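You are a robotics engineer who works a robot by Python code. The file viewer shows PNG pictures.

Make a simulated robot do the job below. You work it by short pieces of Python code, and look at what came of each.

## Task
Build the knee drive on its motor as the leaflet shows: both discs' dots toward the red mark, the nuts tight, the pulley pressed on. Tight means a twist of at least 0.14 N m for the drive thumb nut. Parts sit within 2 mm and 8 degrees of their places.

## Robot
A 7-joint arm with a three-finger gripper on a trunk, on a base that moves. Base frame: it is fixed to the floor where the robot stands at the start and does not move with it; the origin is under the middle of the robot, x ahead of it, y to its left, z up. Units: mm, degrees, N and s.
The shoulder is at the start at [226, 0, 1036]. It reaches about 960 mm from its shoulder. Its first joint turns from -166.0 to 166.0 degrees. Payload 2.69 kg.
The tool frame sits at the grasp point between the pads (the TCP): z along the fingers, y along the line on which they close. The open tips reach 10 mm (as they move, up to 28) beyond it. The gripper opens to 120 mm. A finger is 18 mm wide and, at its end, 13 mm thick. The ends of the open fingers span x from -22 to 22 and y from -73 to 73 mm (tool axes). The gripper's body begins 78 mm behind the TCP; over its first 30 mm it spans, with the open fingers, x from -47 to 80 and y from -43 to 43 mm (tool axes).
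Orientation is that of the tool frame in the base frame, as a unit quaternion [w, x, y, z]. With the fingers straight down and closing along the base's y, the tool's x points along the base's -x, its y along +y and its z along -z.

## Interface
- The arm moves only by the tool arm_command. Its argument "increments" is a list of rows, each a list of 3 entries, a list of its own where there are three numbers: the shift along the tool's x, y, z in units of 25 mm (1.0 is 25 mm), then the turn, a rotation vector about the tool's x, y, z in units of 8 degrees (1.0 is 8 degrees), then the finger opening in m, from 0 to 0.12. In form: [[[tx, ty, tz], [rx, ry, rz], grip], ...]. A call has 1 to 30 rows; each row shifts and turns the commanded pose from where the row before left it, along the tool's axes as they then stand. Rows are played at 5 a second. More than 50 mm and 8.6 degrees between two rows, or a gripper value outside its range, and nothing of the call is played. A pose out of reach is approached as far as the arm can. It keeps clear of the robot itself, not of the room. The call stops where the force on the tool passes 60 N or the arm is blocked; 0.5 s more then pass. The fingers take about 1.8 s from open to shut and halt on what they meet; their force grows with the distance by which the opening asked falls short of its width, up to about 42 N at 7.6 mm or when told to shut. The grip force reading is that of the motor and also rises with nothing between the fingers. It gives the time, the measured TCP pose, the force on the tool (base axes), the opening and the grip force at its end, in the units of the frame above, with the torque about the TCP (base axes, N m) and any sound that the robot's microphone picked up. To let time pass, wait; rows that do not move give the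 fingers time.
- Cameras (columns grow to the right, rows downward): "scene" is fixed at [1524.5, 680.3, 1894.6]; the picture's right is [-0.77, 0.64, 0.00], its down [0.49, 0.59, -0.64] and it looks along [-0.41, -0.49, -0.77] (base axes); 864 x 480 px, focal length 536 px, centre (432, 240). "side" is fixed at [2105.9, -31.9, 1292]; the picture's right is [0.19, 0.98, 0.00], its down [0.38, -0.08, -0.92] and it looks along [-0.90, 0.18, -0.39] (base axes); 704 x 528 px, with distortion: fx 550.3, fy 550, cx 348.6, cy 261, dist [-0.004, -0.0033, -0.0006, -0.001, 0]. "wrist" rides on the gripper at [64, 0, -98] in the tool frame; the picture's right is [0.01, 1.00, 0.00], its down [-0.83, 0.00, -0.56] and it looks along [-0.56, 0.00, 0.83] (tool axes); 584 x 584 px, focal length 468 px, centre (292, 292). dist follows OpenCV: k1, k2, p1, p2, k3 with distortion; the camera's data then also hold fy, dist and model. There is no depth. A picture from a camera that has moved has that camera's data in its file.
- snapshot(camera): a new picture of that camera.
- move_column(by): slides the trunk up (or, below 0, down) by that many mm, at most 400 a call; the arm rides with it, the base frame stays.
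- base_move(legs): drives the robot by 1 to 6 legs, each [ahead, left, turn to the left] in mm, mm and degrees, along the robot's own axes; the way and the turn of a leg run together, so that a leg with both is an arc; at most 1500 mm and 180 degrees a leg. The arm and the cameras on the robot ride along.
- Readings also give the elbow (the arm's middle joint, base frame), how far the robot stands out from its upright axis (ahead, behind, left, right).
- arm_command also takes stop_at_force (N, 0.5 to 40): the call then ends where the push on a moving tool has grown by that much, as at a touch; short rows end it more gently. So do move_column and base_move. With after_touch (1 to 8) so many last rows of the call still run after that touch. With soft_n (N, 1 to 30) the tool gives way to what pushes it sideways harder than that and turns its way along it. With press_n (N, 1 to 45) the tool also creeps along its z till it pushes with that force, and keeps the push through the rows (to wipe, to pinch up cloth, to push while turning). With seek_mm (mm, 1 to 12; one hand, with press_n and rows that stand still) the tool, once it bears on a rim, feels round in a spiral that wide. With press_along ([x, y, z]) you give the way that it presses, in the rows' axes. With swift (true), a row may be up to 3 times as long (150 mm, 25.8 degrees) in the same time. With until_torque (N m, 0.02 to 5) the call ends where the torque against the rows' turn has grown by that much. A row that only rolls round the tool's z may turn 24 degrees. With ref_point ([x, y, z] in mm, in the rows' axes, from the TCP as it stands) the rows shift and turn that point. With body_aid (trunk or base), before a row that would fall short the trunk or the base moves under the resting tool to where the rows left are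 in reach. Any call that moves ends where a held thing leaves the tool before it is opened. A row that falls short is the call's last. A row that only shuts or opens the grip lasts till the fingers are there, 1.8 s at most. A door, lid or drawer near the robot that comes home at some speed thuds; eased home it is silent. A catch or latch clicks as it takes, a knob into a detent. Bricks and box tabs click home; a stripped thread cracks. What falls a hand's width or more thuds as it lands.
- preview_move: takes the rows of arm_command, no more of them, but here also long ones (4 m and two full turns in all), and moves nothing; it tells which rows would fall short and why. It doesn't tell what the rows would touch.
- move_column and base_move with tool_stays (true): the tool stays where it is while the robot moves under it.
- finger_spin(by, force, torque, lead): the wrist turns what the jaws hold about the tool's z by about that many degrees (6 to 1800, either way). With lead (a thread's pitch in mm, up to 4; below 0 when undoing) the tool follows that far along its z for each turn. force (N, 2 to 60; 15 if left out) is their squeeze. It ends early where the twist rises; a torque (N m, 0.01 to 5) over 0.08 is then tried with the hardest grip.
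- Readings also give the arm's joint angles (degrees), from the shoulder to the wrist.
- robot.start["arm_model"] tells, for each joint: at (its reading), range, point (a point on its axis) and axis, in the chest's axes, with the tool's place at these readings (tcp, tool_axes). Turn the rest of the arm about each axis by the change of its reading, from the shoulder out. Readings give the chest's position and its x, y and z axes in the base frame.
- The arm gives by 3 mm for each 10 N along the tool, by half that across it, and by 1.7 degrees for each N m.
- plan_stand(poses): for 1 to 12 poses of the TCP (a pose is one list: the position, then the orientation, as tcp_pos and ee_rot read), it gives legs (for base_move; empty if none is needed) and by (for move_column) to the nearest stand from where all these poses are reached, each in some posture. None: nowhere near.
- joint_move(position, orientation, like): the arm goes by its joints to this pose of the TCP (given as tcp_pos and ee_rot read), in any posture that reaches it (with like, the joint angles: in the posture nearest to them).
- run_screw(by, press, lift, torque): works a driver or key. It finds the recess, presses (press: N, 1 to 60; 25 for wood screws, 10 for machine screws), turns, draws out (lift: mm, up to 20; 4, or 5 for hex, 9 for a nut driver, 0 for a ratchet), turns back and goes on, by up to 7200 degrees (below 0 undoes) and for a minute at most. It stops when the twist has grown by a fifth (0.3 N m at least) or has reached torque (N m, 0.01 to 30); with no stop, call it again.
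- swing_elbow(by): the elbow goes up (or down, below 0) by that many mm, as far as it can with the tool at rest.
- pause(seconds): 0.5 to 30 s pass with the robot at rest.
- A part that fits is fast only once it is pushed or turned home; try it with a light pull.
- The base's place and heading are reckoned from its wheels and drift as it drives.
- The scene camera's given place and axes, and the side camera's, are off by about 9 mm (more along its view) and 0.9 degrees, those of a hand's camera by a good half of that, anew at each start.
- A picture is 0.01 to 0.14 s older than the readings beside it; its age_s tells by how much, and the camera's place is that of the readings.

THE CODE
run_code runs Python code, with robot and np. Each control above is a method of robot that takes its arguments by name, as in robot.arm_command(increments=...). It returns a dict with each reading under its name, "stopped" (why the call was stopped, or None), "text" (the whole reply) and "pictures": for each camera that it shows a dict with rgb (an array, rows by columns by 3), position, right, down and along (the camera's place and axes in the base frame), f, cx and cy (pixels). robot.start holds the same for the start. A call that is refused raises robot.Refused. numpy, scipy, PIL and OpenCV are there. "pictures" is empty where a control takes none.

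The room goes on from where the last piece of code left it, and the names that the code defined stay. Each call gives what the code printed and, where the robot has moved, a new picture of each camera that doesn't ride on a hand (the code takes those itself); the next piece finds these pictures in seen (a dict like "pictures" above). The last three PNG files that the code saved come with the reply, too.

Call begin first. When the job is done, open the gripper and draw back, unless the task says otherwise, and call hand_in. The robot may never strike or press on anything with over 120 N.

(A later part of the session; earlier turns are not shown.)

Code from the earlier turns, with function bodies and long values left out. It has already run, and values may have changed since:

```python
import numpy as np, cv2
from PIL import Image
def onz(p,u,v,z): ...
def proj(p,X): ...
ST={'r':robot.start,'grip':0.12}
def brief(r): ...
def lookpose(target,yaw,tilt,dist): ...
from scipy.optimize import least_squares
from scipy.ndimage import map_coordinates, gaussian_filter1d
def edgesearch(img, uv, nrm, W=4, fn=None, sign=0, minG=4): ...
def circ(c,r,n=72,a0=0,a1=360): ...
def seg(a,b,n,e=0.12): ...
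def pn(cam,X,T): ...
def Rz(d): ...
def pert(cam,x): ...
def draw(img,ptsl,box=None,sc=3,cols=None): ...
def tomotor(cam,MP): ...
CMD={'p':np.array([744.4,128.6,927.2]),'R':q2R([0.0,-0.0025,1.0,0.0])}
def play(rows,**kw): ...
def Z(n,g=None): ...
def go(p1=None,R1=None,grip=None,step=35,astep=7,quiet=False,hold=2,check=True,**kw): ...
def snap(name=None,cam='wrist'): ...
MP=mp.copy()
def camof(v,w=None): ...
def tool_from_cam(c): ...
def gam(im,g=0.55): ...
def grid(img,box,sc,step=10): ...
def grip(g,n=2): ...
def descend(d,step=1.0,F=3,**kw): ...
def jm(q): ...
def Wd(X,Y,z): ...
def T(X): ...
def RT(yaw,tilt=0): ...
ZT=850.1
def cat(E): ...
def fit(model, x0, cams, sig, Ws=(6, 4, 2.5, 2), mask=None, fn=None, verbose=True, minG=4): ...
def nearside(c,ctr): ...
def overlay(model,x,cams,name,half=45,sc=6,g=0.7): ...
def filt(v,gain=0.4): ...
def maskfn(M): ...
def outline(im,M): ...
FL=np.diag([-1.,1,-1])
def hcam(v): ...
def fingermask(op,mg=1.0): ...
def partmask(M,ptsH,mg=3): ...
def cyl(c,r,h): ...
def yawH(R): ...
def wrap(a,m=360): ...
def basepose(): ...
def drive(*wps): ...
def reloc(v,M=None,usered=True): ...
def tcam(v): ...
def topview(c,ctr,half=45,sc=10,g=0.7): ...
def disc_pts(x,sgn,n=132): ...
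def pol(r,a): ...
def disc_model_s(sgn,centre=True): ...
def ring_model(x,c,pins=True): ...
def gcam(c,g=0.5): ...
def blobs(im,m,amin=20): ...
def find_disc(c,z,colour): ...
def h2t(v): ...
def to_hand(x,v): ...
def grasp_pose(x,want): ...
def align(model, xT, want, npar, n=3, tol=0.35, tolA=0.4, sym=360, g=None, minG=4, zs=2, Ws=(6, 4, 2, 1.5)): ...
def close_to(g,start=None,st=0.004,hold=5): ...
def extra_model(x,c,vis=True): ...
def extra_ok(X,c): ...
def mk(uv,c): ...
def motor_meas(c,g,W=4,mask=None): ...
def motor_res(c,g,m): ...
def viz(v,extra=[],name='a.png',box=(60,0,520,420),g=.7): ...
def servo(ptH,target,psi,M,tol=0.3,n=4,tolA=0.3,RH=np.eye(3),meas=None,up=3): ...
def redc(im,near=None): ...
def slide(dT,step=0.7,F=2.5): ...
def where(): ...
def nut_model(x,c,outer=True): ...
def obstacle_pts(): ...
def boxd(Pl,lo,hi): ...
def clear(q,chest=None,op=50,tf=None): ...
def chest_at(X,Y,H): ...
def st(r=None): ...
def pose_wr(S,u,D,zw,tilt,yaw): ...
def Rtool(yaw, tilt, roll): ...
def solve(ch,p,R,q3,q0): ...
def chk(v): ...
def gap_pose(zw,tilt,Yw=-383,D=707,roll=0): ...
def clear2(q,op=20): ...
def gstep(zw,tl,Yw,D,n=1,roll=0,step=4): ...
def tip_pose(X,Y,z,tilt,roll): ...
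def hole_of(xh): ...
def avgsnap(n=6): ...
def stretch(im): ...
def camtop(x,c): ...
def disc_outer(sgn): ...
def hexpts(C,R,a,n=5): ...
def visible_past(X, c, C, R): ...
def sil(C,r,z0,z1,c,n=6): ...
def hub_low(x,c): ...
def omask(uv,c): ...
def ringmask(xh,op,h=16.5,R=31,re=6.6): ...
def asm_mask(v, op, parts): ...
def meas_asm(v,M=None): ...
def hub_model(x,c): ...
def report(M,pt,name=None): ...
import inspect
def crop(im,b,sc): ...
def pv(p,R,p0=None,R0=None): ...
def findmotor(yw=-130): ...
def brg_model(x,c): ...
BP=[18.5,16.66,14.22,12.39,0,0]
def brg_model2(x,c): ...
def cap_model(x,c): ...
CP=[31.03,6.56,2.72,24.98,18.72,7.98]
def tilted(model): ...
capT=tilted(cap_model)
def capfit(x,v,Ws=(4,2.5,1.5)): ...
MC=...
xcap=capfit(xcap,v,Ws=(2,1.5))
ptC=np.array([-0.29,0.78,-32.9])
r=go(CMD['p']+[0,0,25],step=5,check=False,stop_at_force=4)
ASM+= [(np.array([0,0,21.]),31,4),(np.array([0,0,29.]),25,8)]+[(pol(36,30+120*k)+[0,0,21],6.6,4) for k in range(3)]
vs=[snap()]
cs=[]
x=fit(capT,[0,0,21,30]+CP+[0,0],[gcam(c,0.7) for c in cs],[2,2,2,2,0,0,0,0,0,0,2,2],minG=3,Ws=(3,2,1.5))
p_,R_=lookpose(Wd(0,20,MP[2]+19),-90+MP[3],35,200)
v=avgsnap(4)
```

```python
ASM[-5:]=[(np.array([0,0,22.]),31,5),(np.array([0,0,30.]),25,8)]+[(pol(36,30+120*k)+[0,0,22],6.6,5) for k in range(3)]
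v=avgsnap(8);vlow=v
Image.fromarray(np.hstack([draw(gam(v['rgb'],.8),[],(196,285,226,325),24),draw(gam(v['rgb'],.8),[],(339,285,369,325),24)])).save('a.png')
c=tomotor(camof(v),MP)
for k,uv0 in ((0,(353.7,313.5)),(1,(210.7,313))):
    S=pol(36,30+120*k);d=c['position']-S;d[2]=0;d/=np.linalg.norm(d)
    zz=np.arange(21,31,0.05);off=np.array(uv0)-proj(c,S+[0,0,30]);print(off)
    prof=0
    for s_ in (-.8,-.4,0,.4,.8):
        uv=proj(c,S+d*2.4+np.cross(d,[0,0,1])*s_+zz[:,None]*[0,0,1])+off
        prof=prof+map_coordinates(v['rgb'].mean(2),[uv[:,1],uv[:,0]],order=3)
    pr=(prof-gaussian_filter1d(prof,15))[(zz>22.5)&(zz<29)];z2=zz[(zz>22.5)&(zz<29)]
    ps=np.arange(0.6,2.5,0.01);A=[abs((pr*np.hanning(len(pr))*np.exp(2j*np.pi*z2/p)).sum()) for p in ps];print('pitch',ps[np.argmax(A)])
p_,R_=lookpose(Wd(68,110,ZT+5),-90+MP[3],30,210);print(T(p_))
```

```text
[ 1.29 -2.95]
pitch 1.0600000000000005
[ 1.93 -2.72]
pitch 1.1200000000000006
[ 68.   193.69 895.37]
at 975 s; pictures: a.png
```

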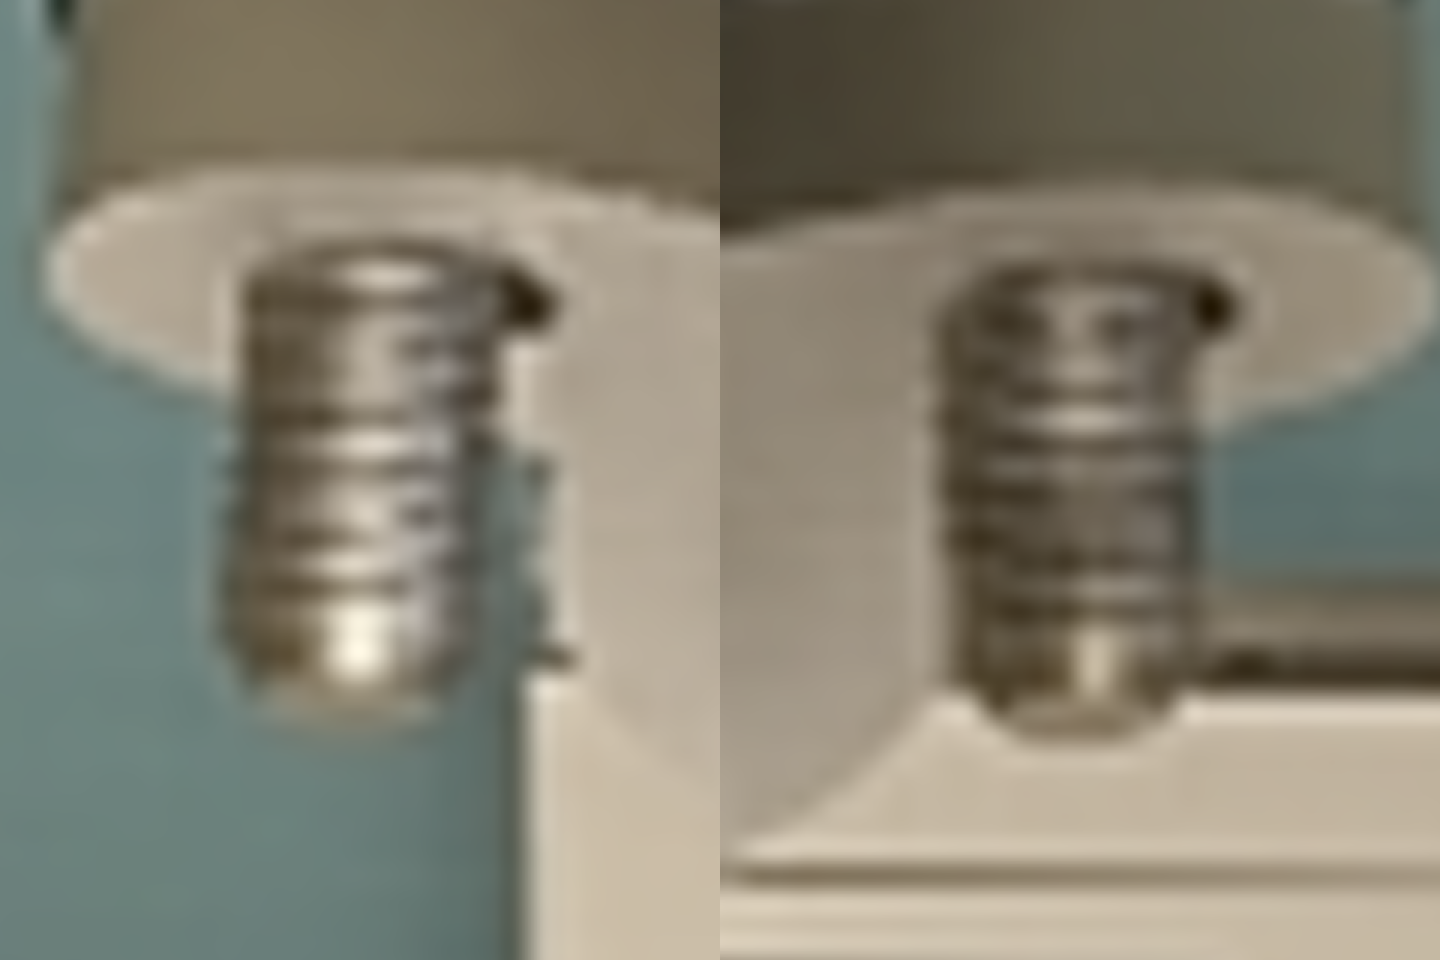

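```python
go(Wd(20,110,1000),RT(-90),quiet=True);go(Wd(68,170,915),RT(-90),quiet=True);v=avgsnap(5);filt(v,.4);vn=v
c=tcam(v);u1=proj(c,[106,102,857]);u3=proj(c,[30,118,857]);print(u1,u3)
Image.fromarray(np.hstack([grid(gam(v['rgb'],.7),(u[0]-40,u[1]-40,u[0]+40,u[1]+40),10) for u in (u1,u3)])).save('a.png')
```

```text
[365.17 341.56] [191.45 312.75]
at 978 s; pictures: scene, side, a.png
```

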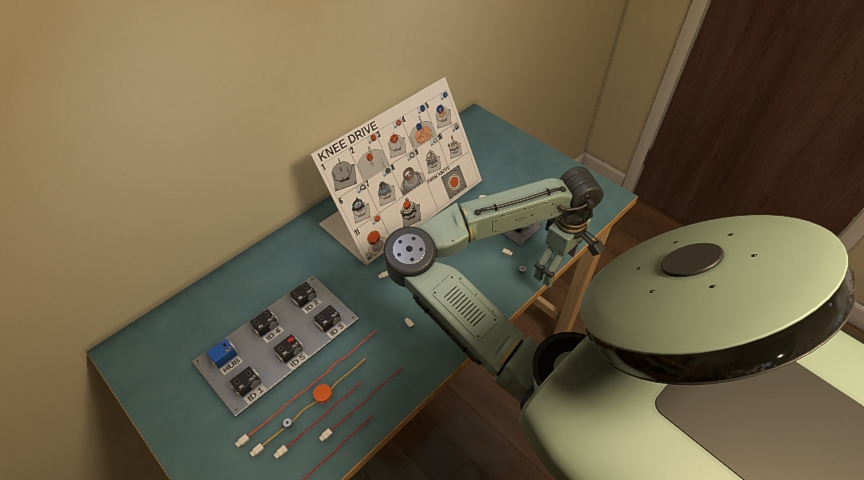

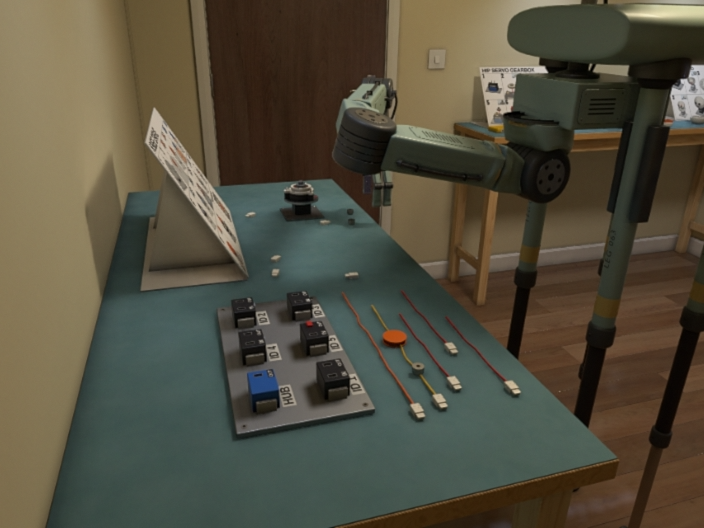

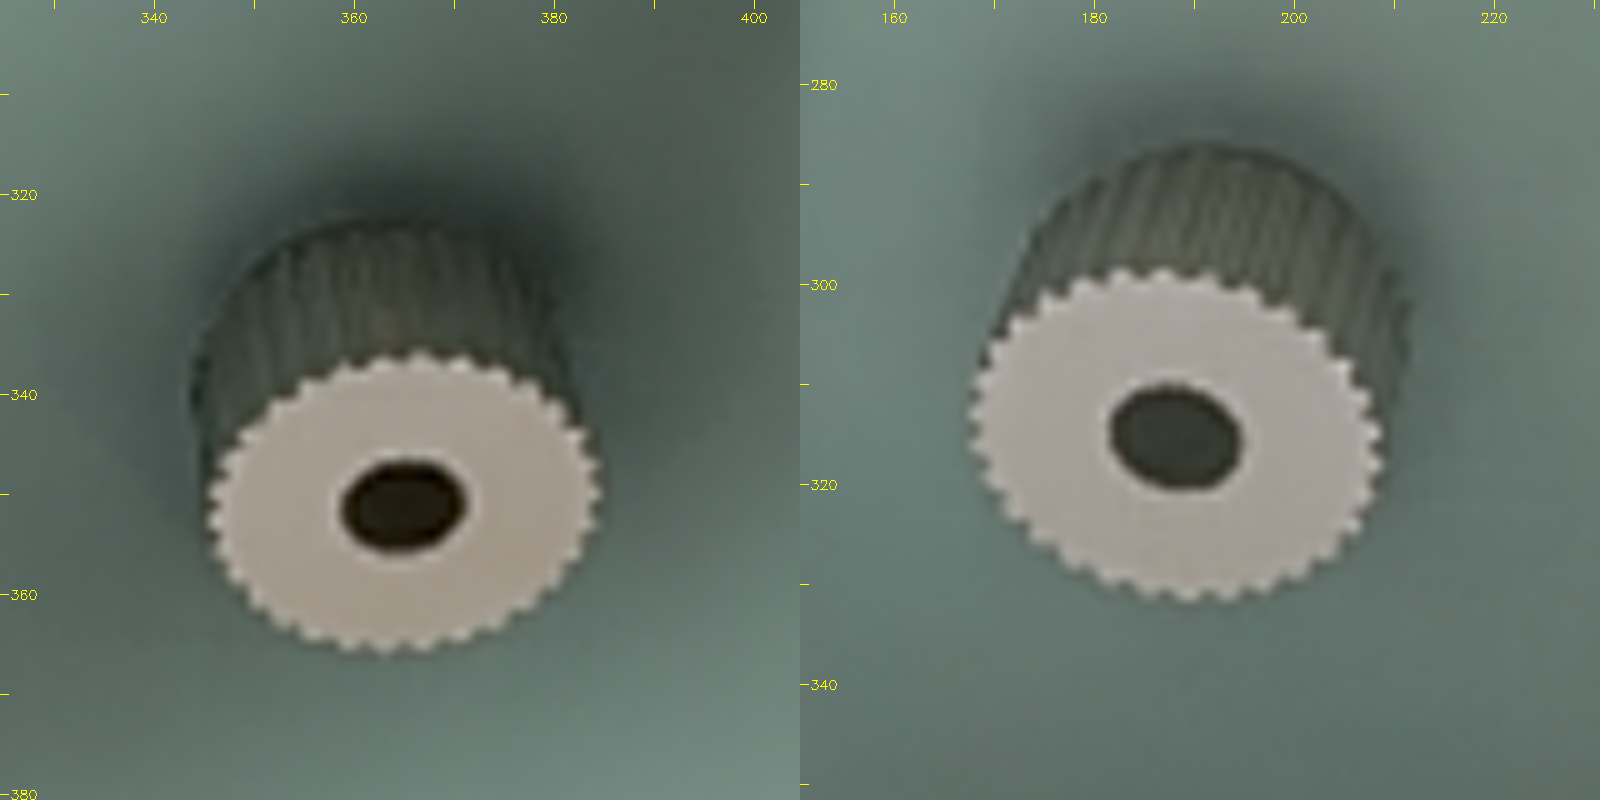

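```python
def nutH(x,c):
    cx,cy,h,a,Ro,rh=x;C=np.array([cx,cy,ZT+h]);b=nearside(c,C)
    return cat([circ(C,rh,24),circ(C,Ro,60),circ([cx,cy,ZT],Ro,30,b-60,b+60)])
NP={}
xs=[]
for k,uv in ((1,(365,351.3)),(3,(188.2,315.4))):
    X=onz(c,*uv,ZT+10.5);x=fit(nutH,[X[0],X[1],10.5,0,8.33,2.75],[gcam(c,.6)],[2,2,2,0,.5,.5],Ws=(2.5,2,1.5),minG=2);NP[k]=x;xs.append(x)
overlay(nutH,xs[1],[c],'a.png',half=35,sc=10)
```

```text
fit [105.68  99.09  10.09   0.     8.48   2.66] inl 104 / 114 of 114 med 0.11 px
fit [ 29.25 118.78   9.89   0.     8.43   2.74] inl 113 / 114 of 114 med 0.14 px
at 978 s; pictures: a.png
```

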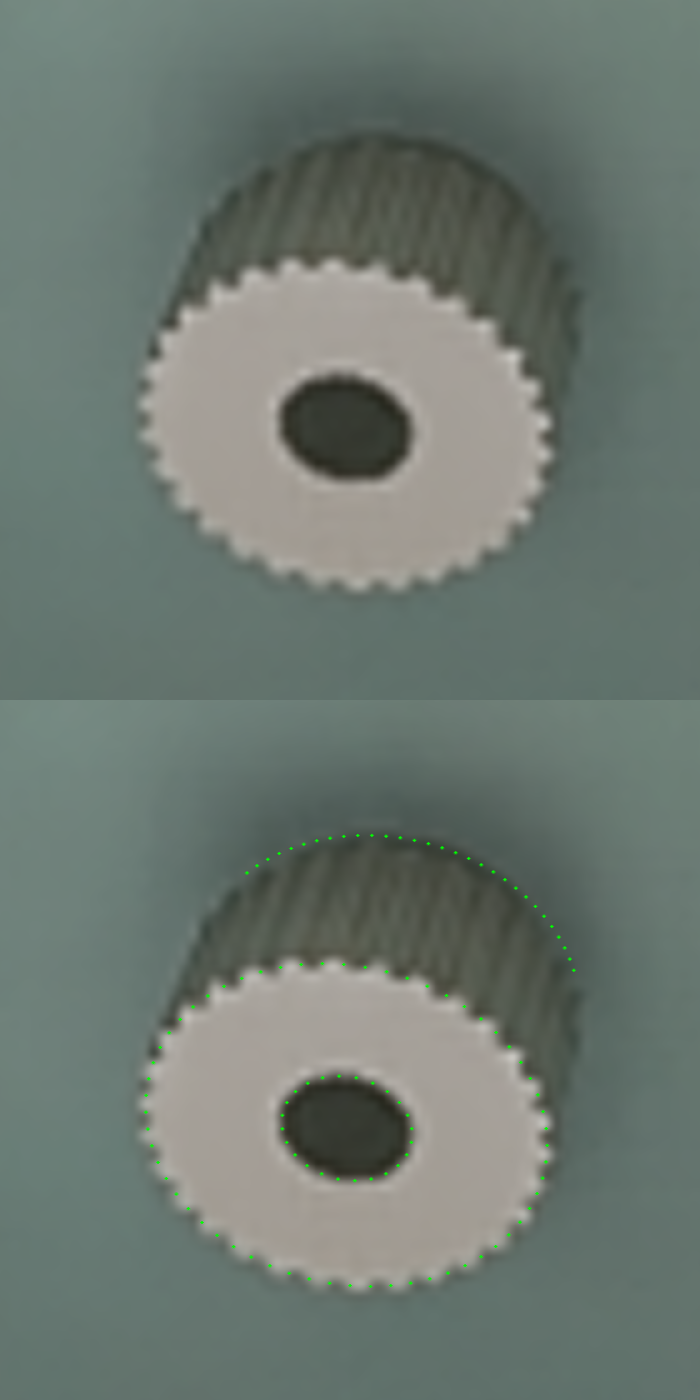

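```python
NM=[8.45,2.72]
def nutfit(x,v,zs=2,Ws=(4,2.5,1.5),verbose=True):
    return fit(nut_model,list(x[:4])+NM,[gcam(hcam(v),.6)],[2,2,zs,0,0,0],Ws=Ws,mask=maskfn(fingermask(v['r']['opening'],0.5)),minG=2.5,verbose=verbose)
def over_nut(X,Y,psi):
    go(Wd(X,Y,925),RT(psi),grip=0.032,quiet=True,hold=7);v=snap();filt(v,.4)
    go(Wd(X,Y,893),RT(psi),quiet=True,step=8);v=snap();filt(v,.3)
    xh,v=align(nut_model,[X,Y,ZT+10,0]+NM,(0,0.7,0),2,sym=0,g=.6,minG=2.5,tol=0.5,zs=0.7,Ws=(6,4,2,1.5))
    overlay(nut_model,xh,[hcam(v)],'a.png',half=70,sc=5);brief(ST['r']);return xh
xh=over_nut(29.25,118.8,-85)
```

```text
in hand [ -1.37   1.2  -32.19  84.71] e [-1.37  0.5 ] 0
in hand [ -0.64   0.31 -33.18  84.69] e [-0.64 -0.39] 0
in hand [  0.53   0.49 -32.89  84.74] e [ 0.53 -0.21] 0
in hand [ -0.41  -0.23 -32.66  84.75] e [-0.41 -0.93] 0
t 985.9 p [770.5, 257.6, 892.6] yaw -82.0 z [-0.002, 0.001, -1.0] F [-1.1, -0.4, 0.5] T [0.03, 0.04, -0.02] open 31.8 gf 0.1 stop None
    ['mean force: [0.02, -0.17, -0.2]', "joints allow a turn about the tool's z of: [280.0, -60.0]"]
at 986 s; pictures: scene, side, a.png
```

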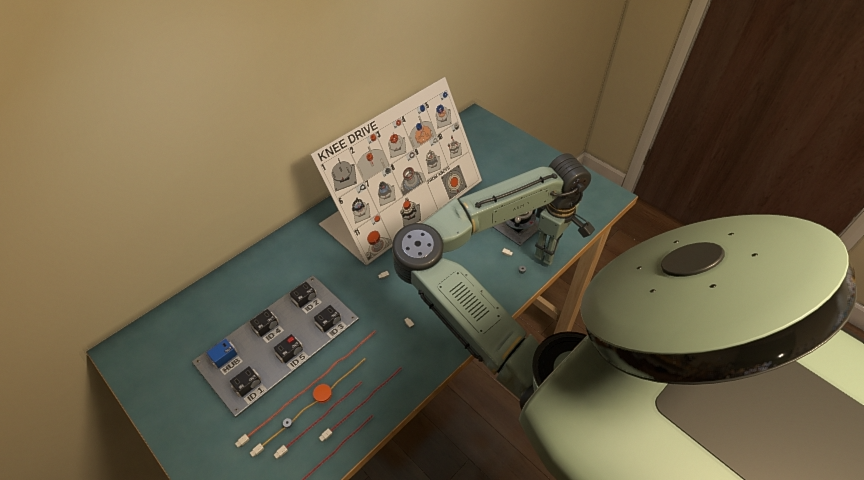

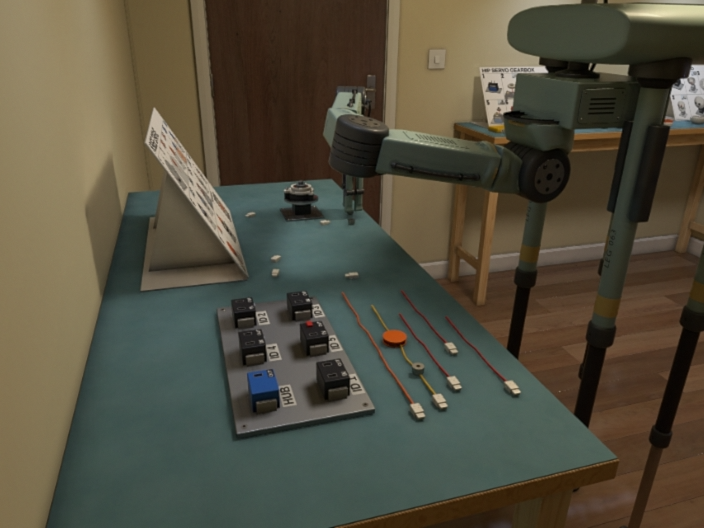

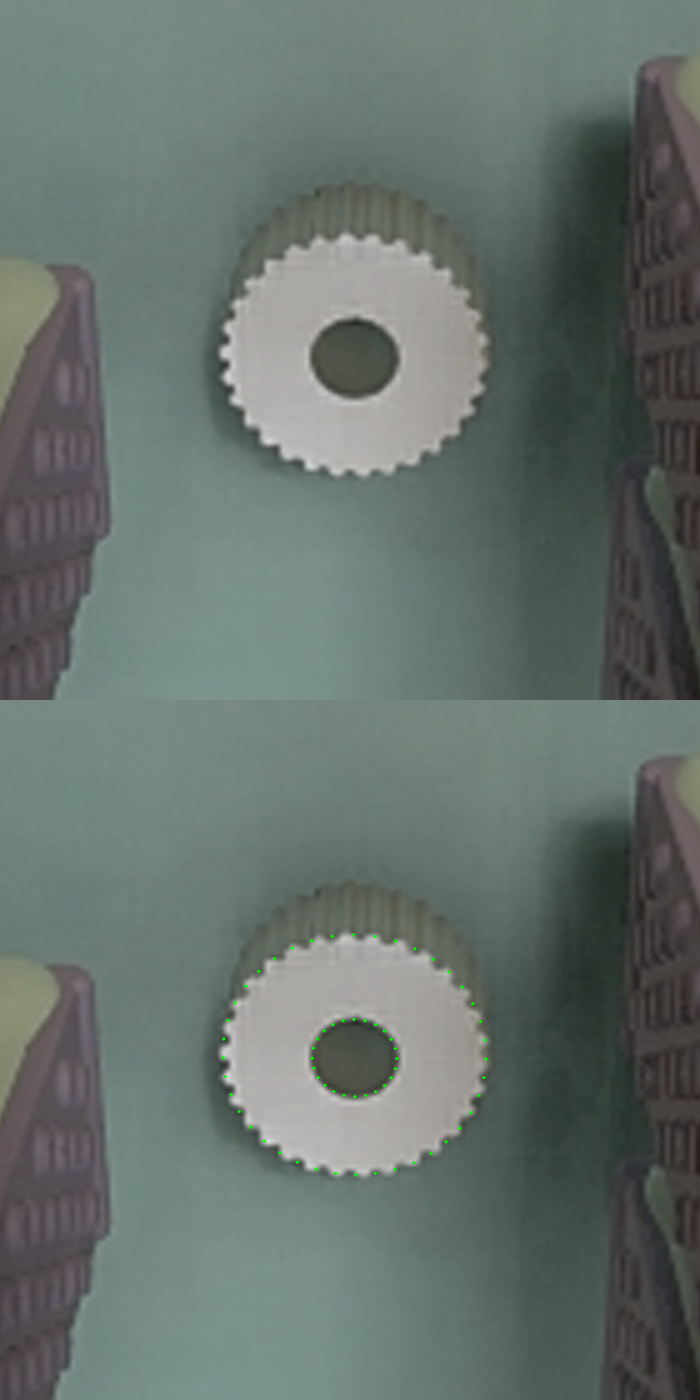

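```python
def take_nut(xh):
    d=-xh[2]-22.7
    r=descend(d,1.2,3);play(Z(2,0.032));x=np.array(xh);x[2]+=d;v=snap();x=nutfit(x,v,0.7)
    close_to(0.011,st=0.003);v=snap();x=nutfit([0,0.7,x[2],0],v,0.7)
    go(CMD['p']+[0,0,10],step=2,check=False,stop_at_force=4,quiet=True);go(CMD['p']+[0,0,30],step=10,quiet=True)
    v=avgsnap(3);x=nutfit(x,v,0.5);overlay(nut_model,x,[hcam(v)],'b.png',half=70,sc=5);brief(ST['r']);return x
xn=take_nut(xh)
STUD={k:pol(36,a) for k,a in (('far',270),('right',30),('left',150))}
go(Wd(29,119,990),RT(-85),quiet=True);go(Wd(0,-36,985),RT(-85),quiet=True);v=snap();filt(v,.4)
MN=partmask(fingermask(ST['r']['opening'],2),cyl(xn[:3],8.8,10))
p,R,x,q=meas_asm(v,MN);print(p,yawH(R),q);viz(v)
```

```text
fit [ -0.24   0.2  -22.76  84.75   8.45   2.72] inl 55 / 64 of 64 med 0.30 px
t 991.3 p [769.0, 258.1, 883.3] yaw -82.0 z [-0.002, 0.001, -1.0] F [0.2, 0.4, 0.4] T [0.0, 0.03, -0.01] open 16.1 gf 21.2 stop None
    ['mean force: [-0.12, -0.12, -0.07]', "joints allow a turn about the tool's z of: [280.0, -60.0]"]
fit [ -0.59   0.81 -22.22   0.     8.45   2.72] inl 42 / 50 of 64 med 0.31 px
fit [ -0.41   0.74 -22.54   0.     8.45   2.72] inl 45 / 50 of 64 med 0.25 px
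t 994.0 p [770.4, 257.6, 922.3] yaw -82.0 z [-0.002, 0.001, -1.0] F [-1.2, -0.5, -0.1] T [-0.01, -0.02, -0.01] open 16.1 gf 21.4 stop None
    ['mean force: [0.44, 0.18, 0.02]', "joints allow a turn about the tool's z of: [290.0, -60.0]"]
[  0.53 -37.13  92.22] -84.77732098529559 (42, 44, 'A')
at 997 s; pictures: scene, side, b.png, a.png
```

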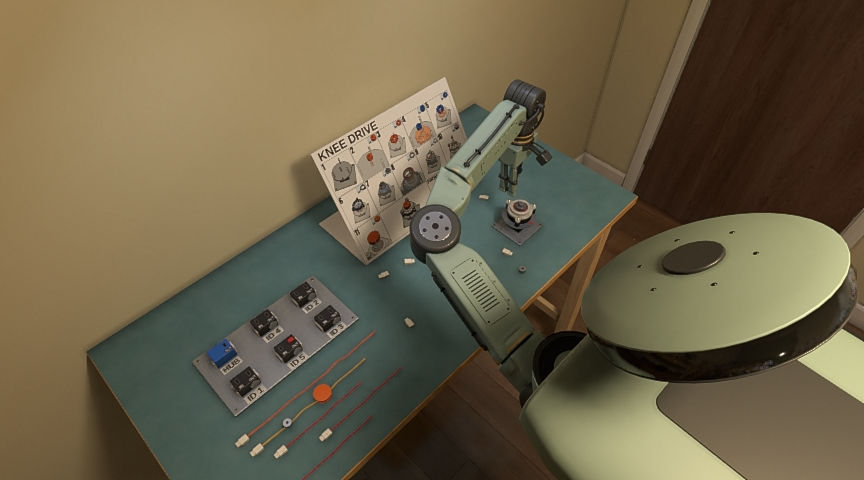

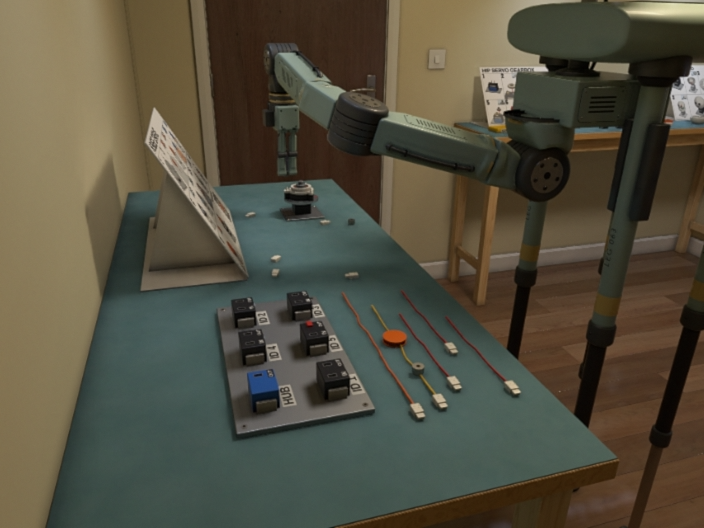

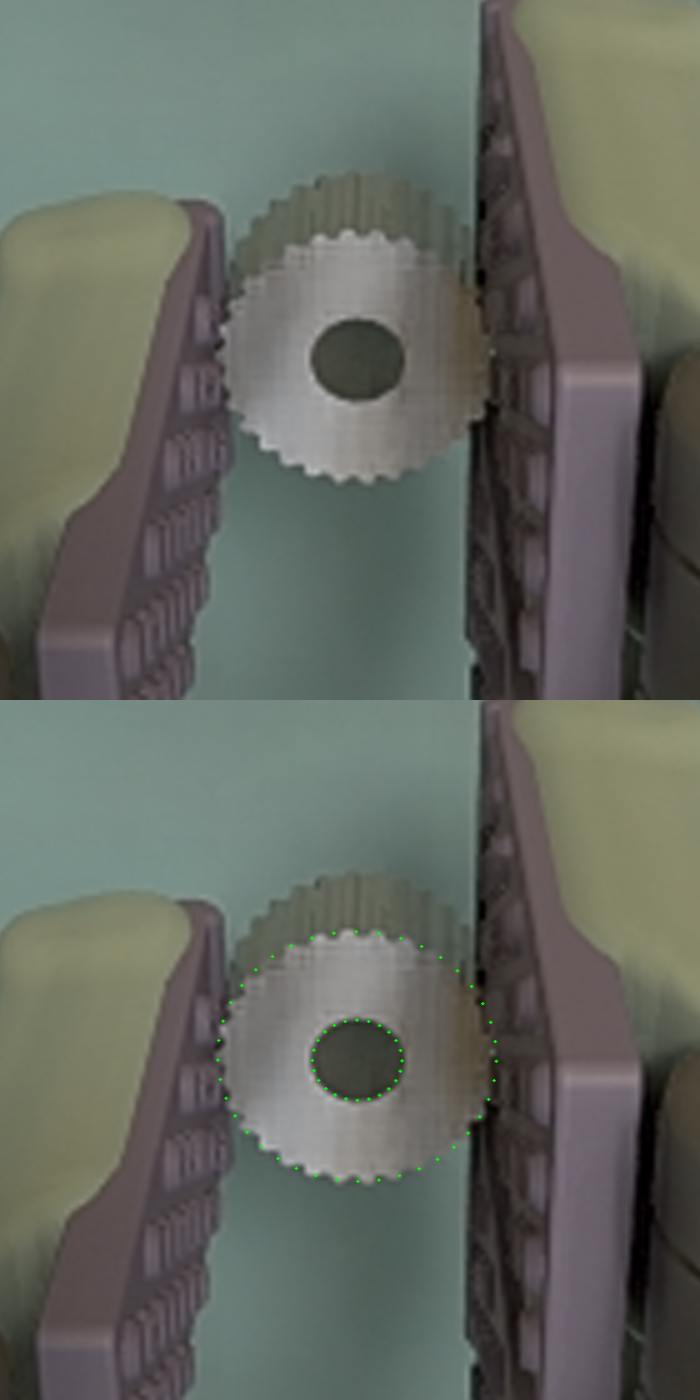

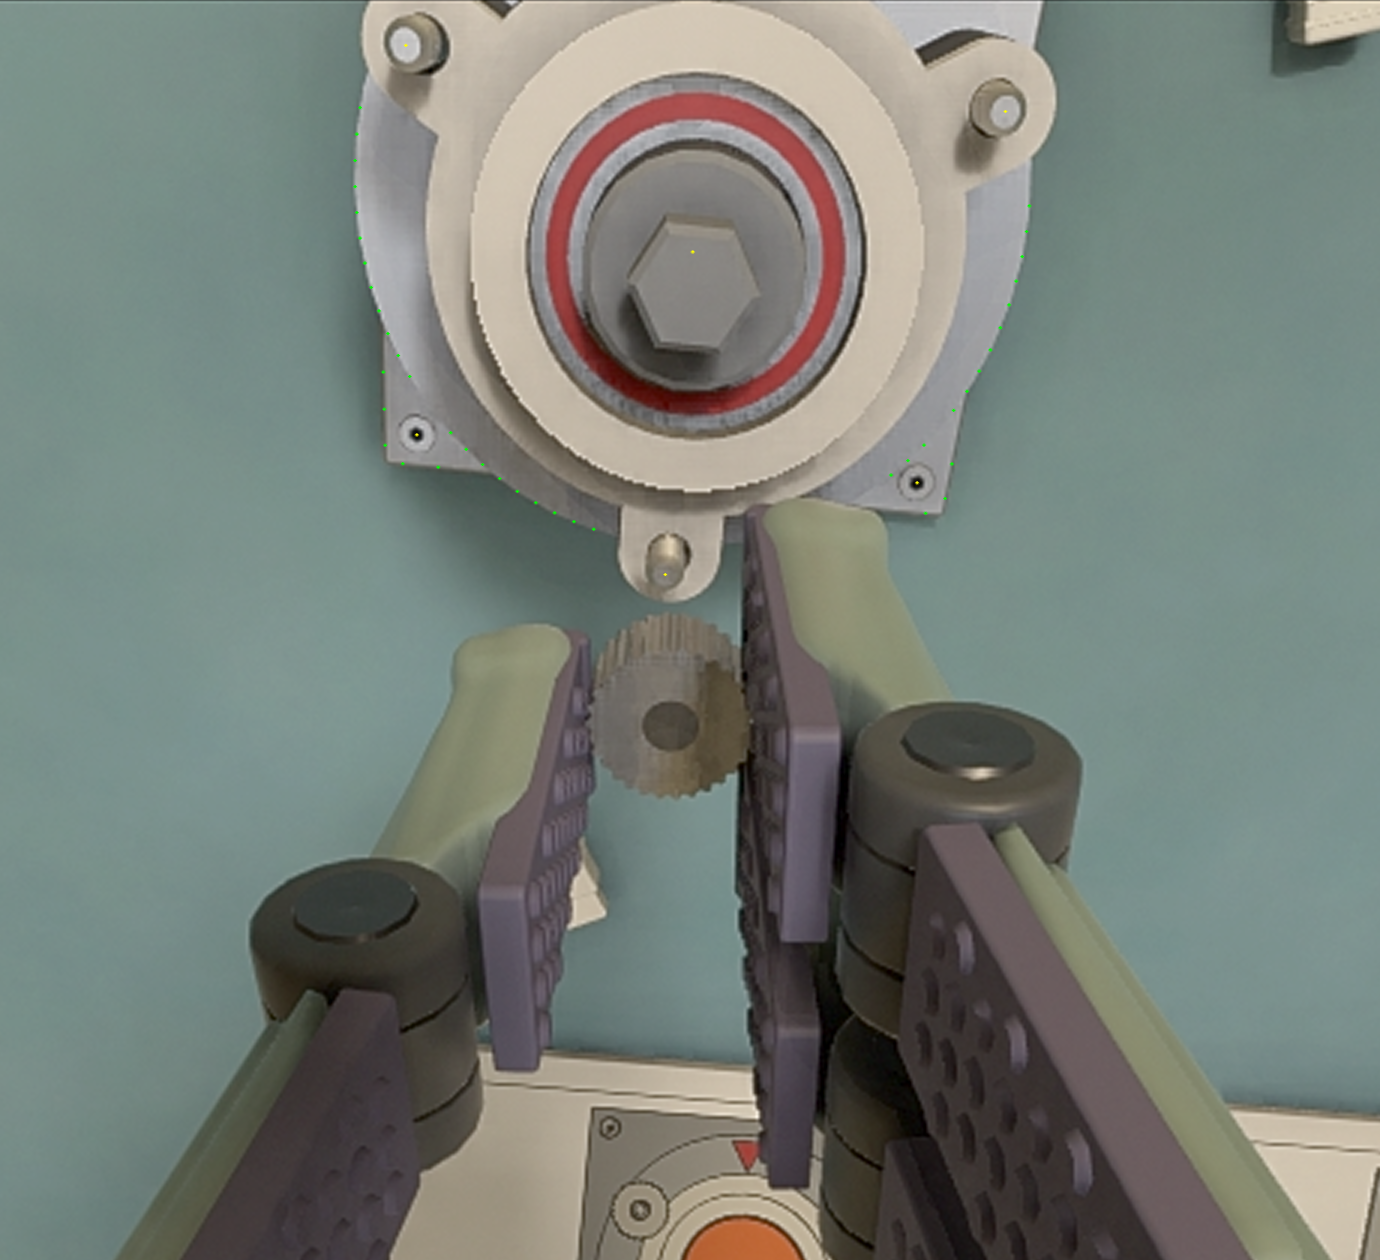

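```python
CAPC=np.array([0.45,-0.18,21.95]);BRGC=np.array([0.39,-0.08,27.85])
NUTZ={}   # stud name -> top z of the nut on it
def occluders():
    o=[(np.array([0,0,0.]),43,5),(np.array([0,0,17.]),31,17),(CAPC,31,5),(CAPC+[0,0,8],25,0.01),(np.array([0.1,-.15,35.]),12.1,14),(np.array([0.1,-.15,43.]),7,8)]
    o+=[(pol(36,30+120*k)+[0,0,22],6.6,22) for k in range(3)]+[(pol(36,30+120*k)+[0,0,30],2.5,8) for k in range(3)]
    o+=[(STUD[k]+[0,0,z],8.9,10) for k,z in NUTZ.items()]+ST.get('occ',[])
    return o
def visible(X,cp,occ,mg=0.6):
    ok=np.ones(len(X),bool)
    for C,r_,h in occ:
        for z in np.linspace(C[2]-h,C[2],5):
            t=(z-X[:,2])/(cp[2]-X[:,2]);P=X[:,:2]+t[:,None]*(cp[:2]-X[:,:2])
            ok&=~((z>X[:,2]+0.3)&(np.linalg.norm(P-C[:2],axis=1)<r_+mg))
    return ok
def asm_edges(cp):
    b=np.degrees(np.arctan2(cp[1],cp[0]));occ=occluders();o2=[o for i,o in enumerate(occ) if i!=3]
    E=[circ([0,0,0],43,70),circ(CAPC+[0,0,7.98],24.98,60)]
    sq=[(48,48),(-48,48),(-48,-48),(48,-48)]
    E+=[seg(list(sq[i])+[-38.12],list(sq[(i+1)%4])+[-38.12],16,0.03) for i in range(4)]
    for k in range(3):
        an=30+120*k;E+=[circ(CAPC+pol(36,an),6.56,12,an-90,an+90),circ(CAPC,31.03,12,an+20,an+100)]
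    for k,S in STUD.items():
        if k not in NUTZ: E.append(circ(S+[0,0,30],1.5,8))
    X,Tg=cat(E);ok=visible(X,cp,occ+[(CAPC+[0,0,7.9],25,8)])
    X2,T2=cat([circ(BRGC,16.66,36),circ(BRGC,14.22,36)]);ok2=visible(X2,cp,o2)
    t=(29.9-X2[:,2])/(cp[2]-X2[:,2]);ok2&=np.linalg.norm(X2[:,:2]+t[:,None]*(cp[:2]-X2[:,:2])-CAPC[:2],axis=1)<18.2
    return np.vstack([X[ok],X2[ok2]]),np.vstack([Tg[ok],T2[ok2]])
def meas2(v,M=None,Ws=(7,4,2.5,1.5),sa=0.12):
    c0=tomotor(camof(v),MP);x=np.zeros(6);img=gam(v['rgb'],.7)
    MM=fingermask(v['r']['opening'],2)
    if M is not None: MM=MM|M
    X,Tg=asm_edges(c0['position']);mk=maskfn(MM)
    for W in Ws:
        c=pert(c0,x);uv,n=pn(c,X,Tg);d,b,ok=edgesearch(img,uv,n,W,minG=3);ok&=mk(uv)&(uv[:,1]<520);q=uv+d[:,None]*n
        so=least_squares(lambda y:np.concatenate([((proj(pert(c0,y),X)-q)*n).sum(1)[ok]/0.5,y[:3]/2,y[3:]/sa]),x,loss='cauchy',f_scale=max(1.0,W/2));x=so.x
    c=pert(c0,x);p,R=tool_from_cam(c);v['c']=c;v['m']={'X':X,'ok':ok};e=so.fun[:-6]*0.5
    return p,R@FL,x,(int((np.abs(e)<0.8).sum()),len(e),round(float(np.median(np.abs(e))),2))
print(meas2(v,MN)[::3],meas_asm(v,MN)[::3]);meas2(v,MN);viz(v)
for w in vs: print(meas2(w)[::3],meas_asm(w)[::3])
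```

```text
(array([  0.61, -36.9 ,  92.19]), (216, 232, 0.14)) (array([  0.53, -37.13,  92.22]), (42, 44, 'A'))
(array([ 0.91, -1.27, 87.32]), (259, 296, 0.15)) (array([ 0.85, -1.1 , 87.39]), (91, 93, 'AC'))
(array([ 0.71, -1.24, 90.32]), (257, 294, 0.17)) (array([ 1.04, -1.25, 90.25]), (93, 95, 'CD'))
at 997 s; pictures: a.png
```

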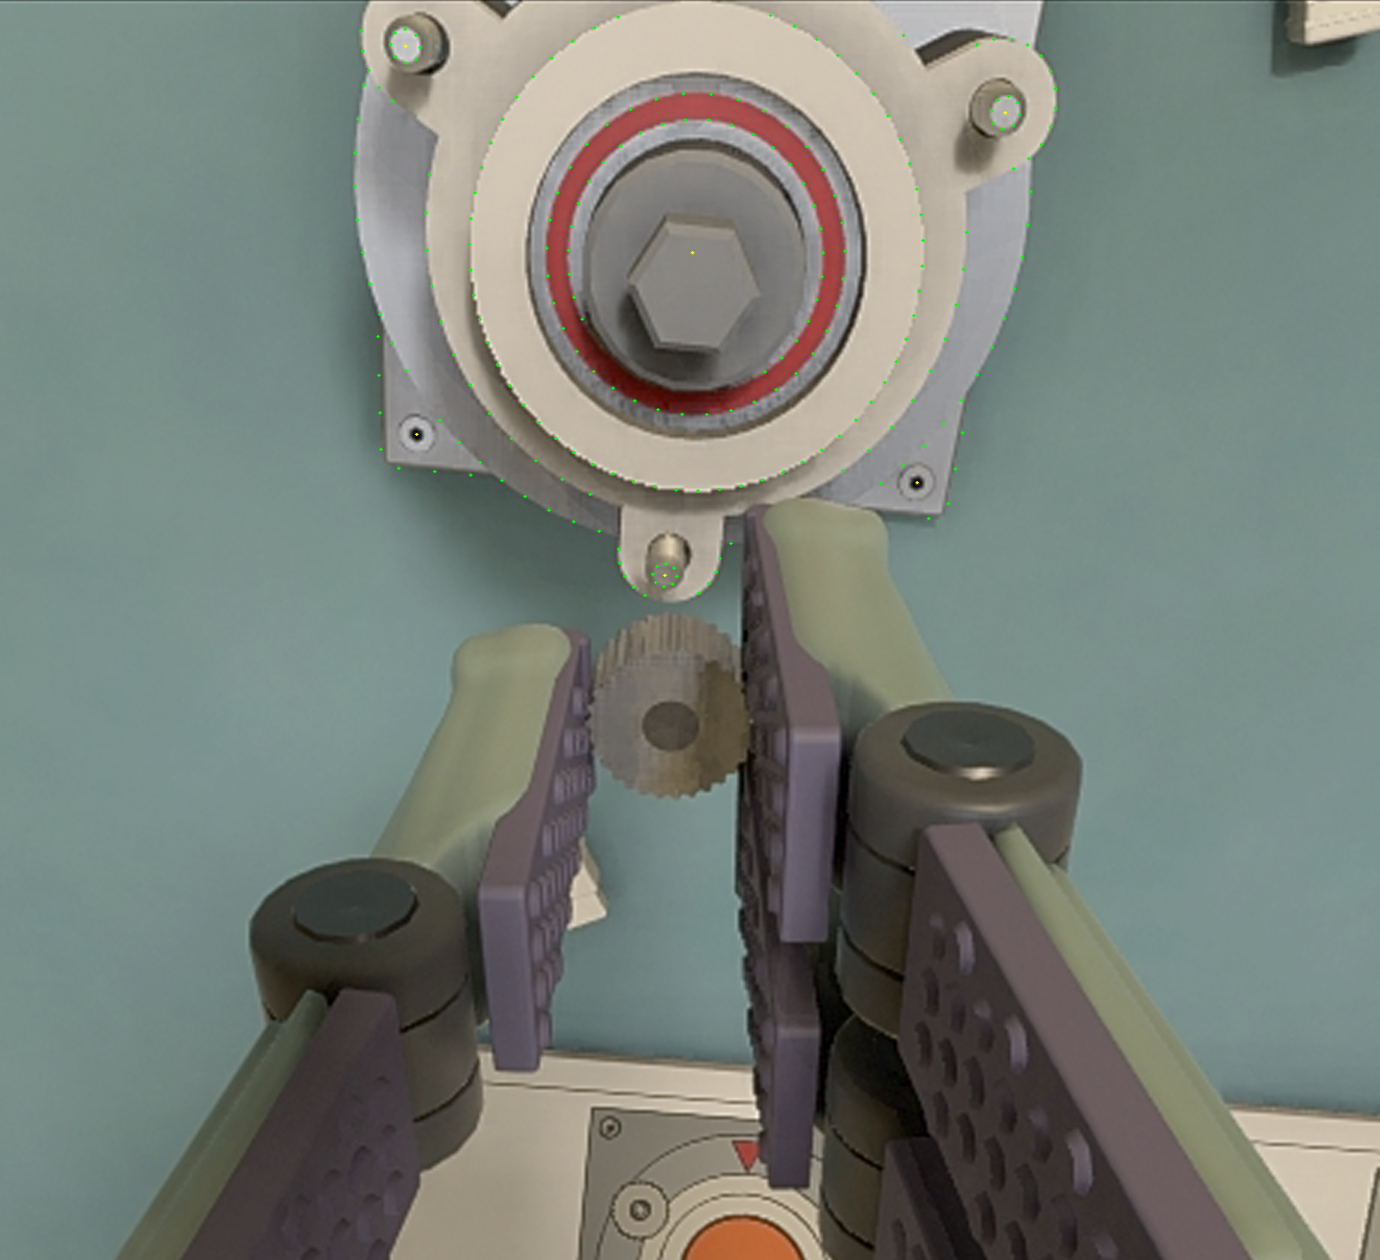

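```python
src=inspect.getsource(asm_edges).replace('48','47');exec(src)
for w in vs+[v]: print(meas2(w,MN)[::3])
ptN=np.array([-0.35,0.75,-32.6])
go(CMD['p']+Rz(MP[3])@np.array([-0.3,0.3,-22]),step=4,check=False,stop_at_force=3,quiet=True)
v,p,R=servo(ptN,STUD['far']+[0,0,33],-85,MN,meas=meas2,n=5,tol=0.3,tolA=0.45)
viz(v)
```

```text
(array([ 0.75, -0.75, 86.96]), (153, 173, 0.15))
(array([ 1.43, -1.05, 90.1 ]), (155, 167, 0.16))
(array([  0.62, -37.01,  92.13]), (226, 231, 0.14))
0 err [1.18 0.86 4.41] ang [-0.04 -0.01  0.3 ] (203, 206, 0.15) F [-0.4, -0.3, 0.4]
1 err [-0.48 -0.5   0.54] ang [-0.05 -0.02 -0.22] (202, 206, 0.15) F [-0.9, -0.2, -0.3]
2 err [-0.06 -0.22 -0.22] ang [-0.05 -0.01 -0.2 ] (199, 204, 0.16) F [0.5, -0.7, 0.4]
at 1002 s; pictures: scene, side, a.png
```

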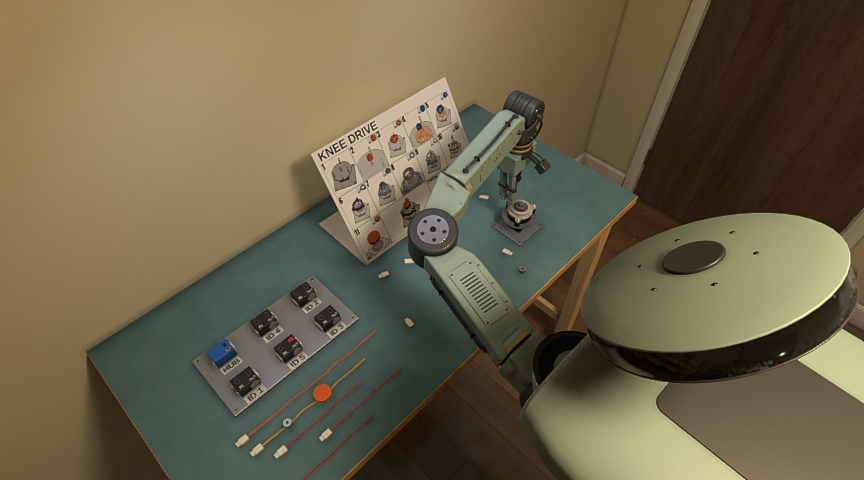

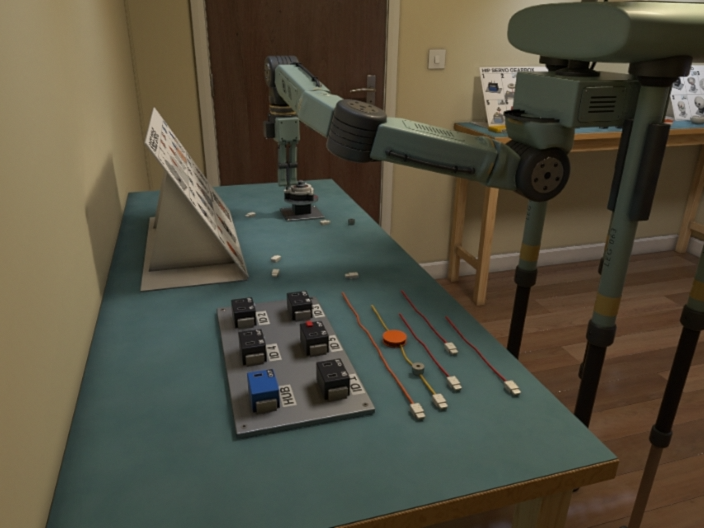

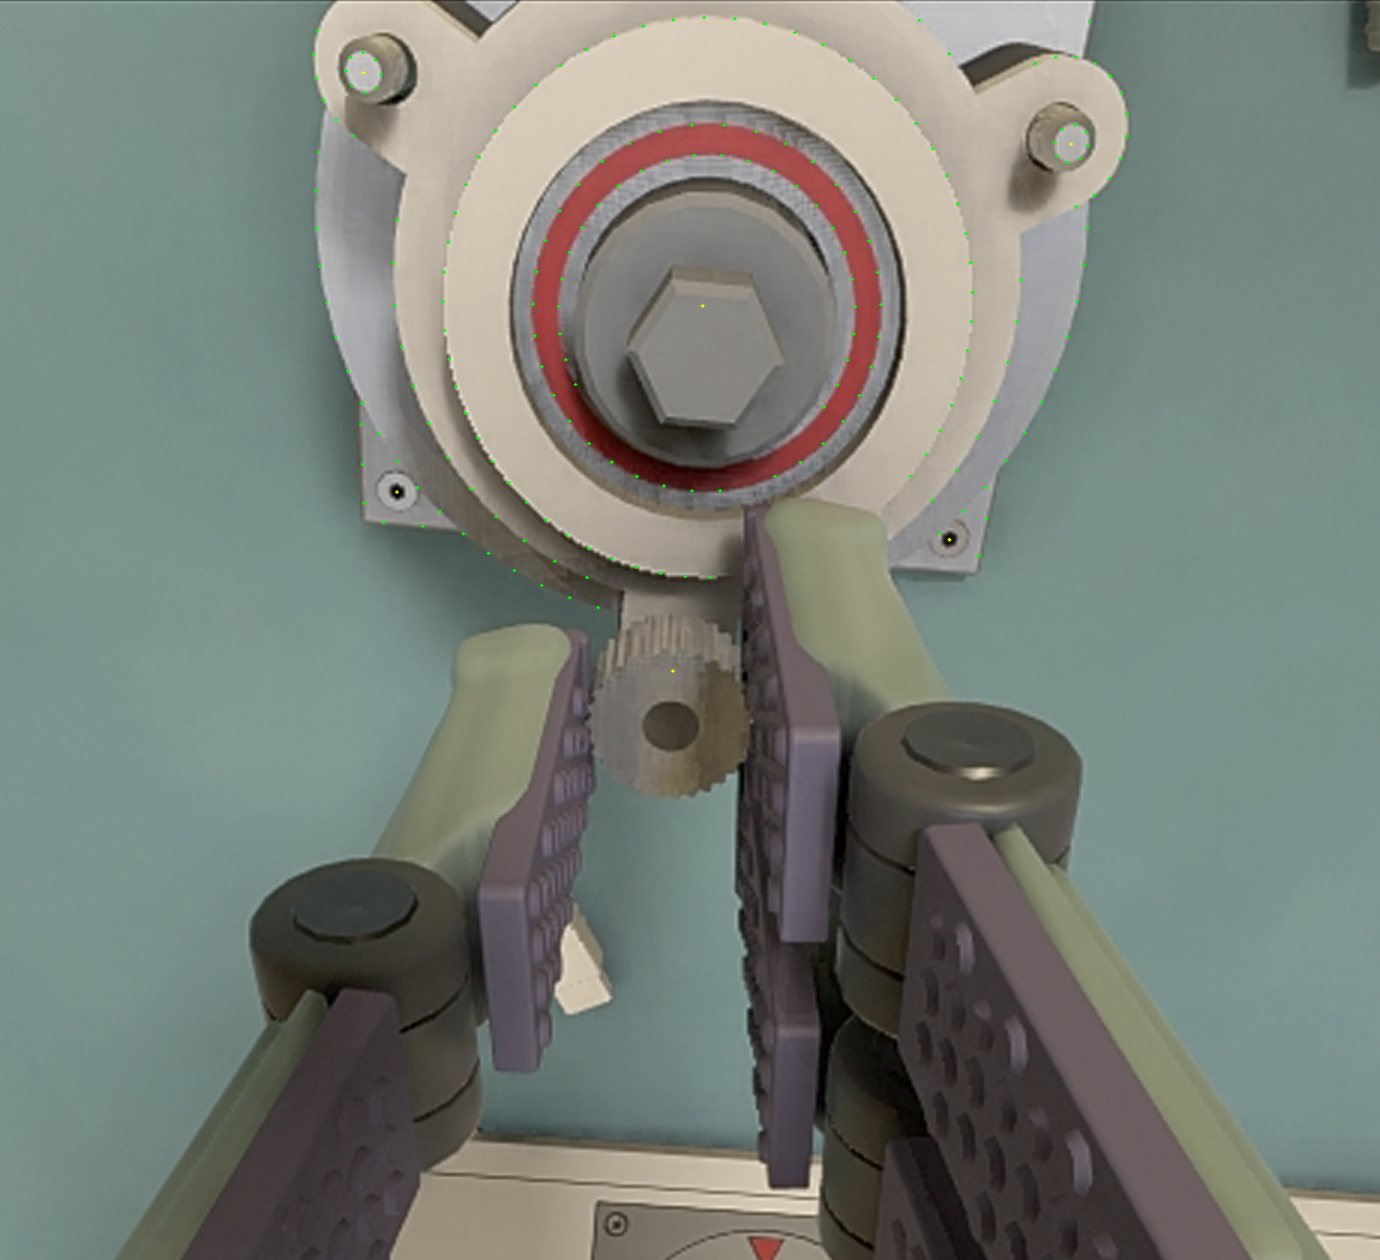

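```python
def nrep(S,name=None,x0=None,zs=0.7):
    v=snap();r=ST['r'];M=partmask(fingermask(r['opening'],2),cyl(ST['xn'][:3],9,10))
    p,R,x,q=meas2(v,M);xn_=nutfit(ST['xn'] if x0 is None else x0,v,zs,verbose=False,Ws=(3,2,1.5));top=p+R@xn_[:3]
    print('tips %.2f'%(p[2]-28),'hand',(p+R@np.array([0,0,-28.])-S)[:2],'psi %.1f'%yawH(R),'tilt',np.degrees(R[:2,2]),'nutH',xn_[:3],'nut top',top-S,q,'F',r['force'],'T',r['torque'],'op',r['opening'],r['grip_force'],r['stopped'] and r['stopped'][:40])
    snd=[l for l in r['text'].split('\n') if 'sound' in l or 'heard' in l or 'click' in l or 'crack' in l]
    if snd: print(snd)
    if name: viz(v,name=name)
    return v,p,R,xn_,top
ST['xn']=xn
r=descend(7,0.6,3);brief(r);o=nrep(STUD['far'],'a.png')
```

```text
t 1004.3 p [746.6, 99.1, 953.1] yaw -82.7 z [-0.002, 0.001, -1.0] F [-1.3, 0.5, -0.2] T [0.06, -0.04, -0.02] open 16.1 gf 21.7 stop None
    ["joints allow a turn about the tool's z of: [260.0, -90.0]"]
tips 31.16 hand [-0.72 -0.68] psi -85.2 tilt [ 0.04 -0.02] nutH [ -0.24   0.75 -23.11] nut top [ 0.02 -0.38 36.05] (194, 199, 0.15) F [-1.3, 0.5, -0.2] T [0.06, -0.04, -0.02] op 16.1 21.7 None
at 1004 s; pictures: scene, side, a.png
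```

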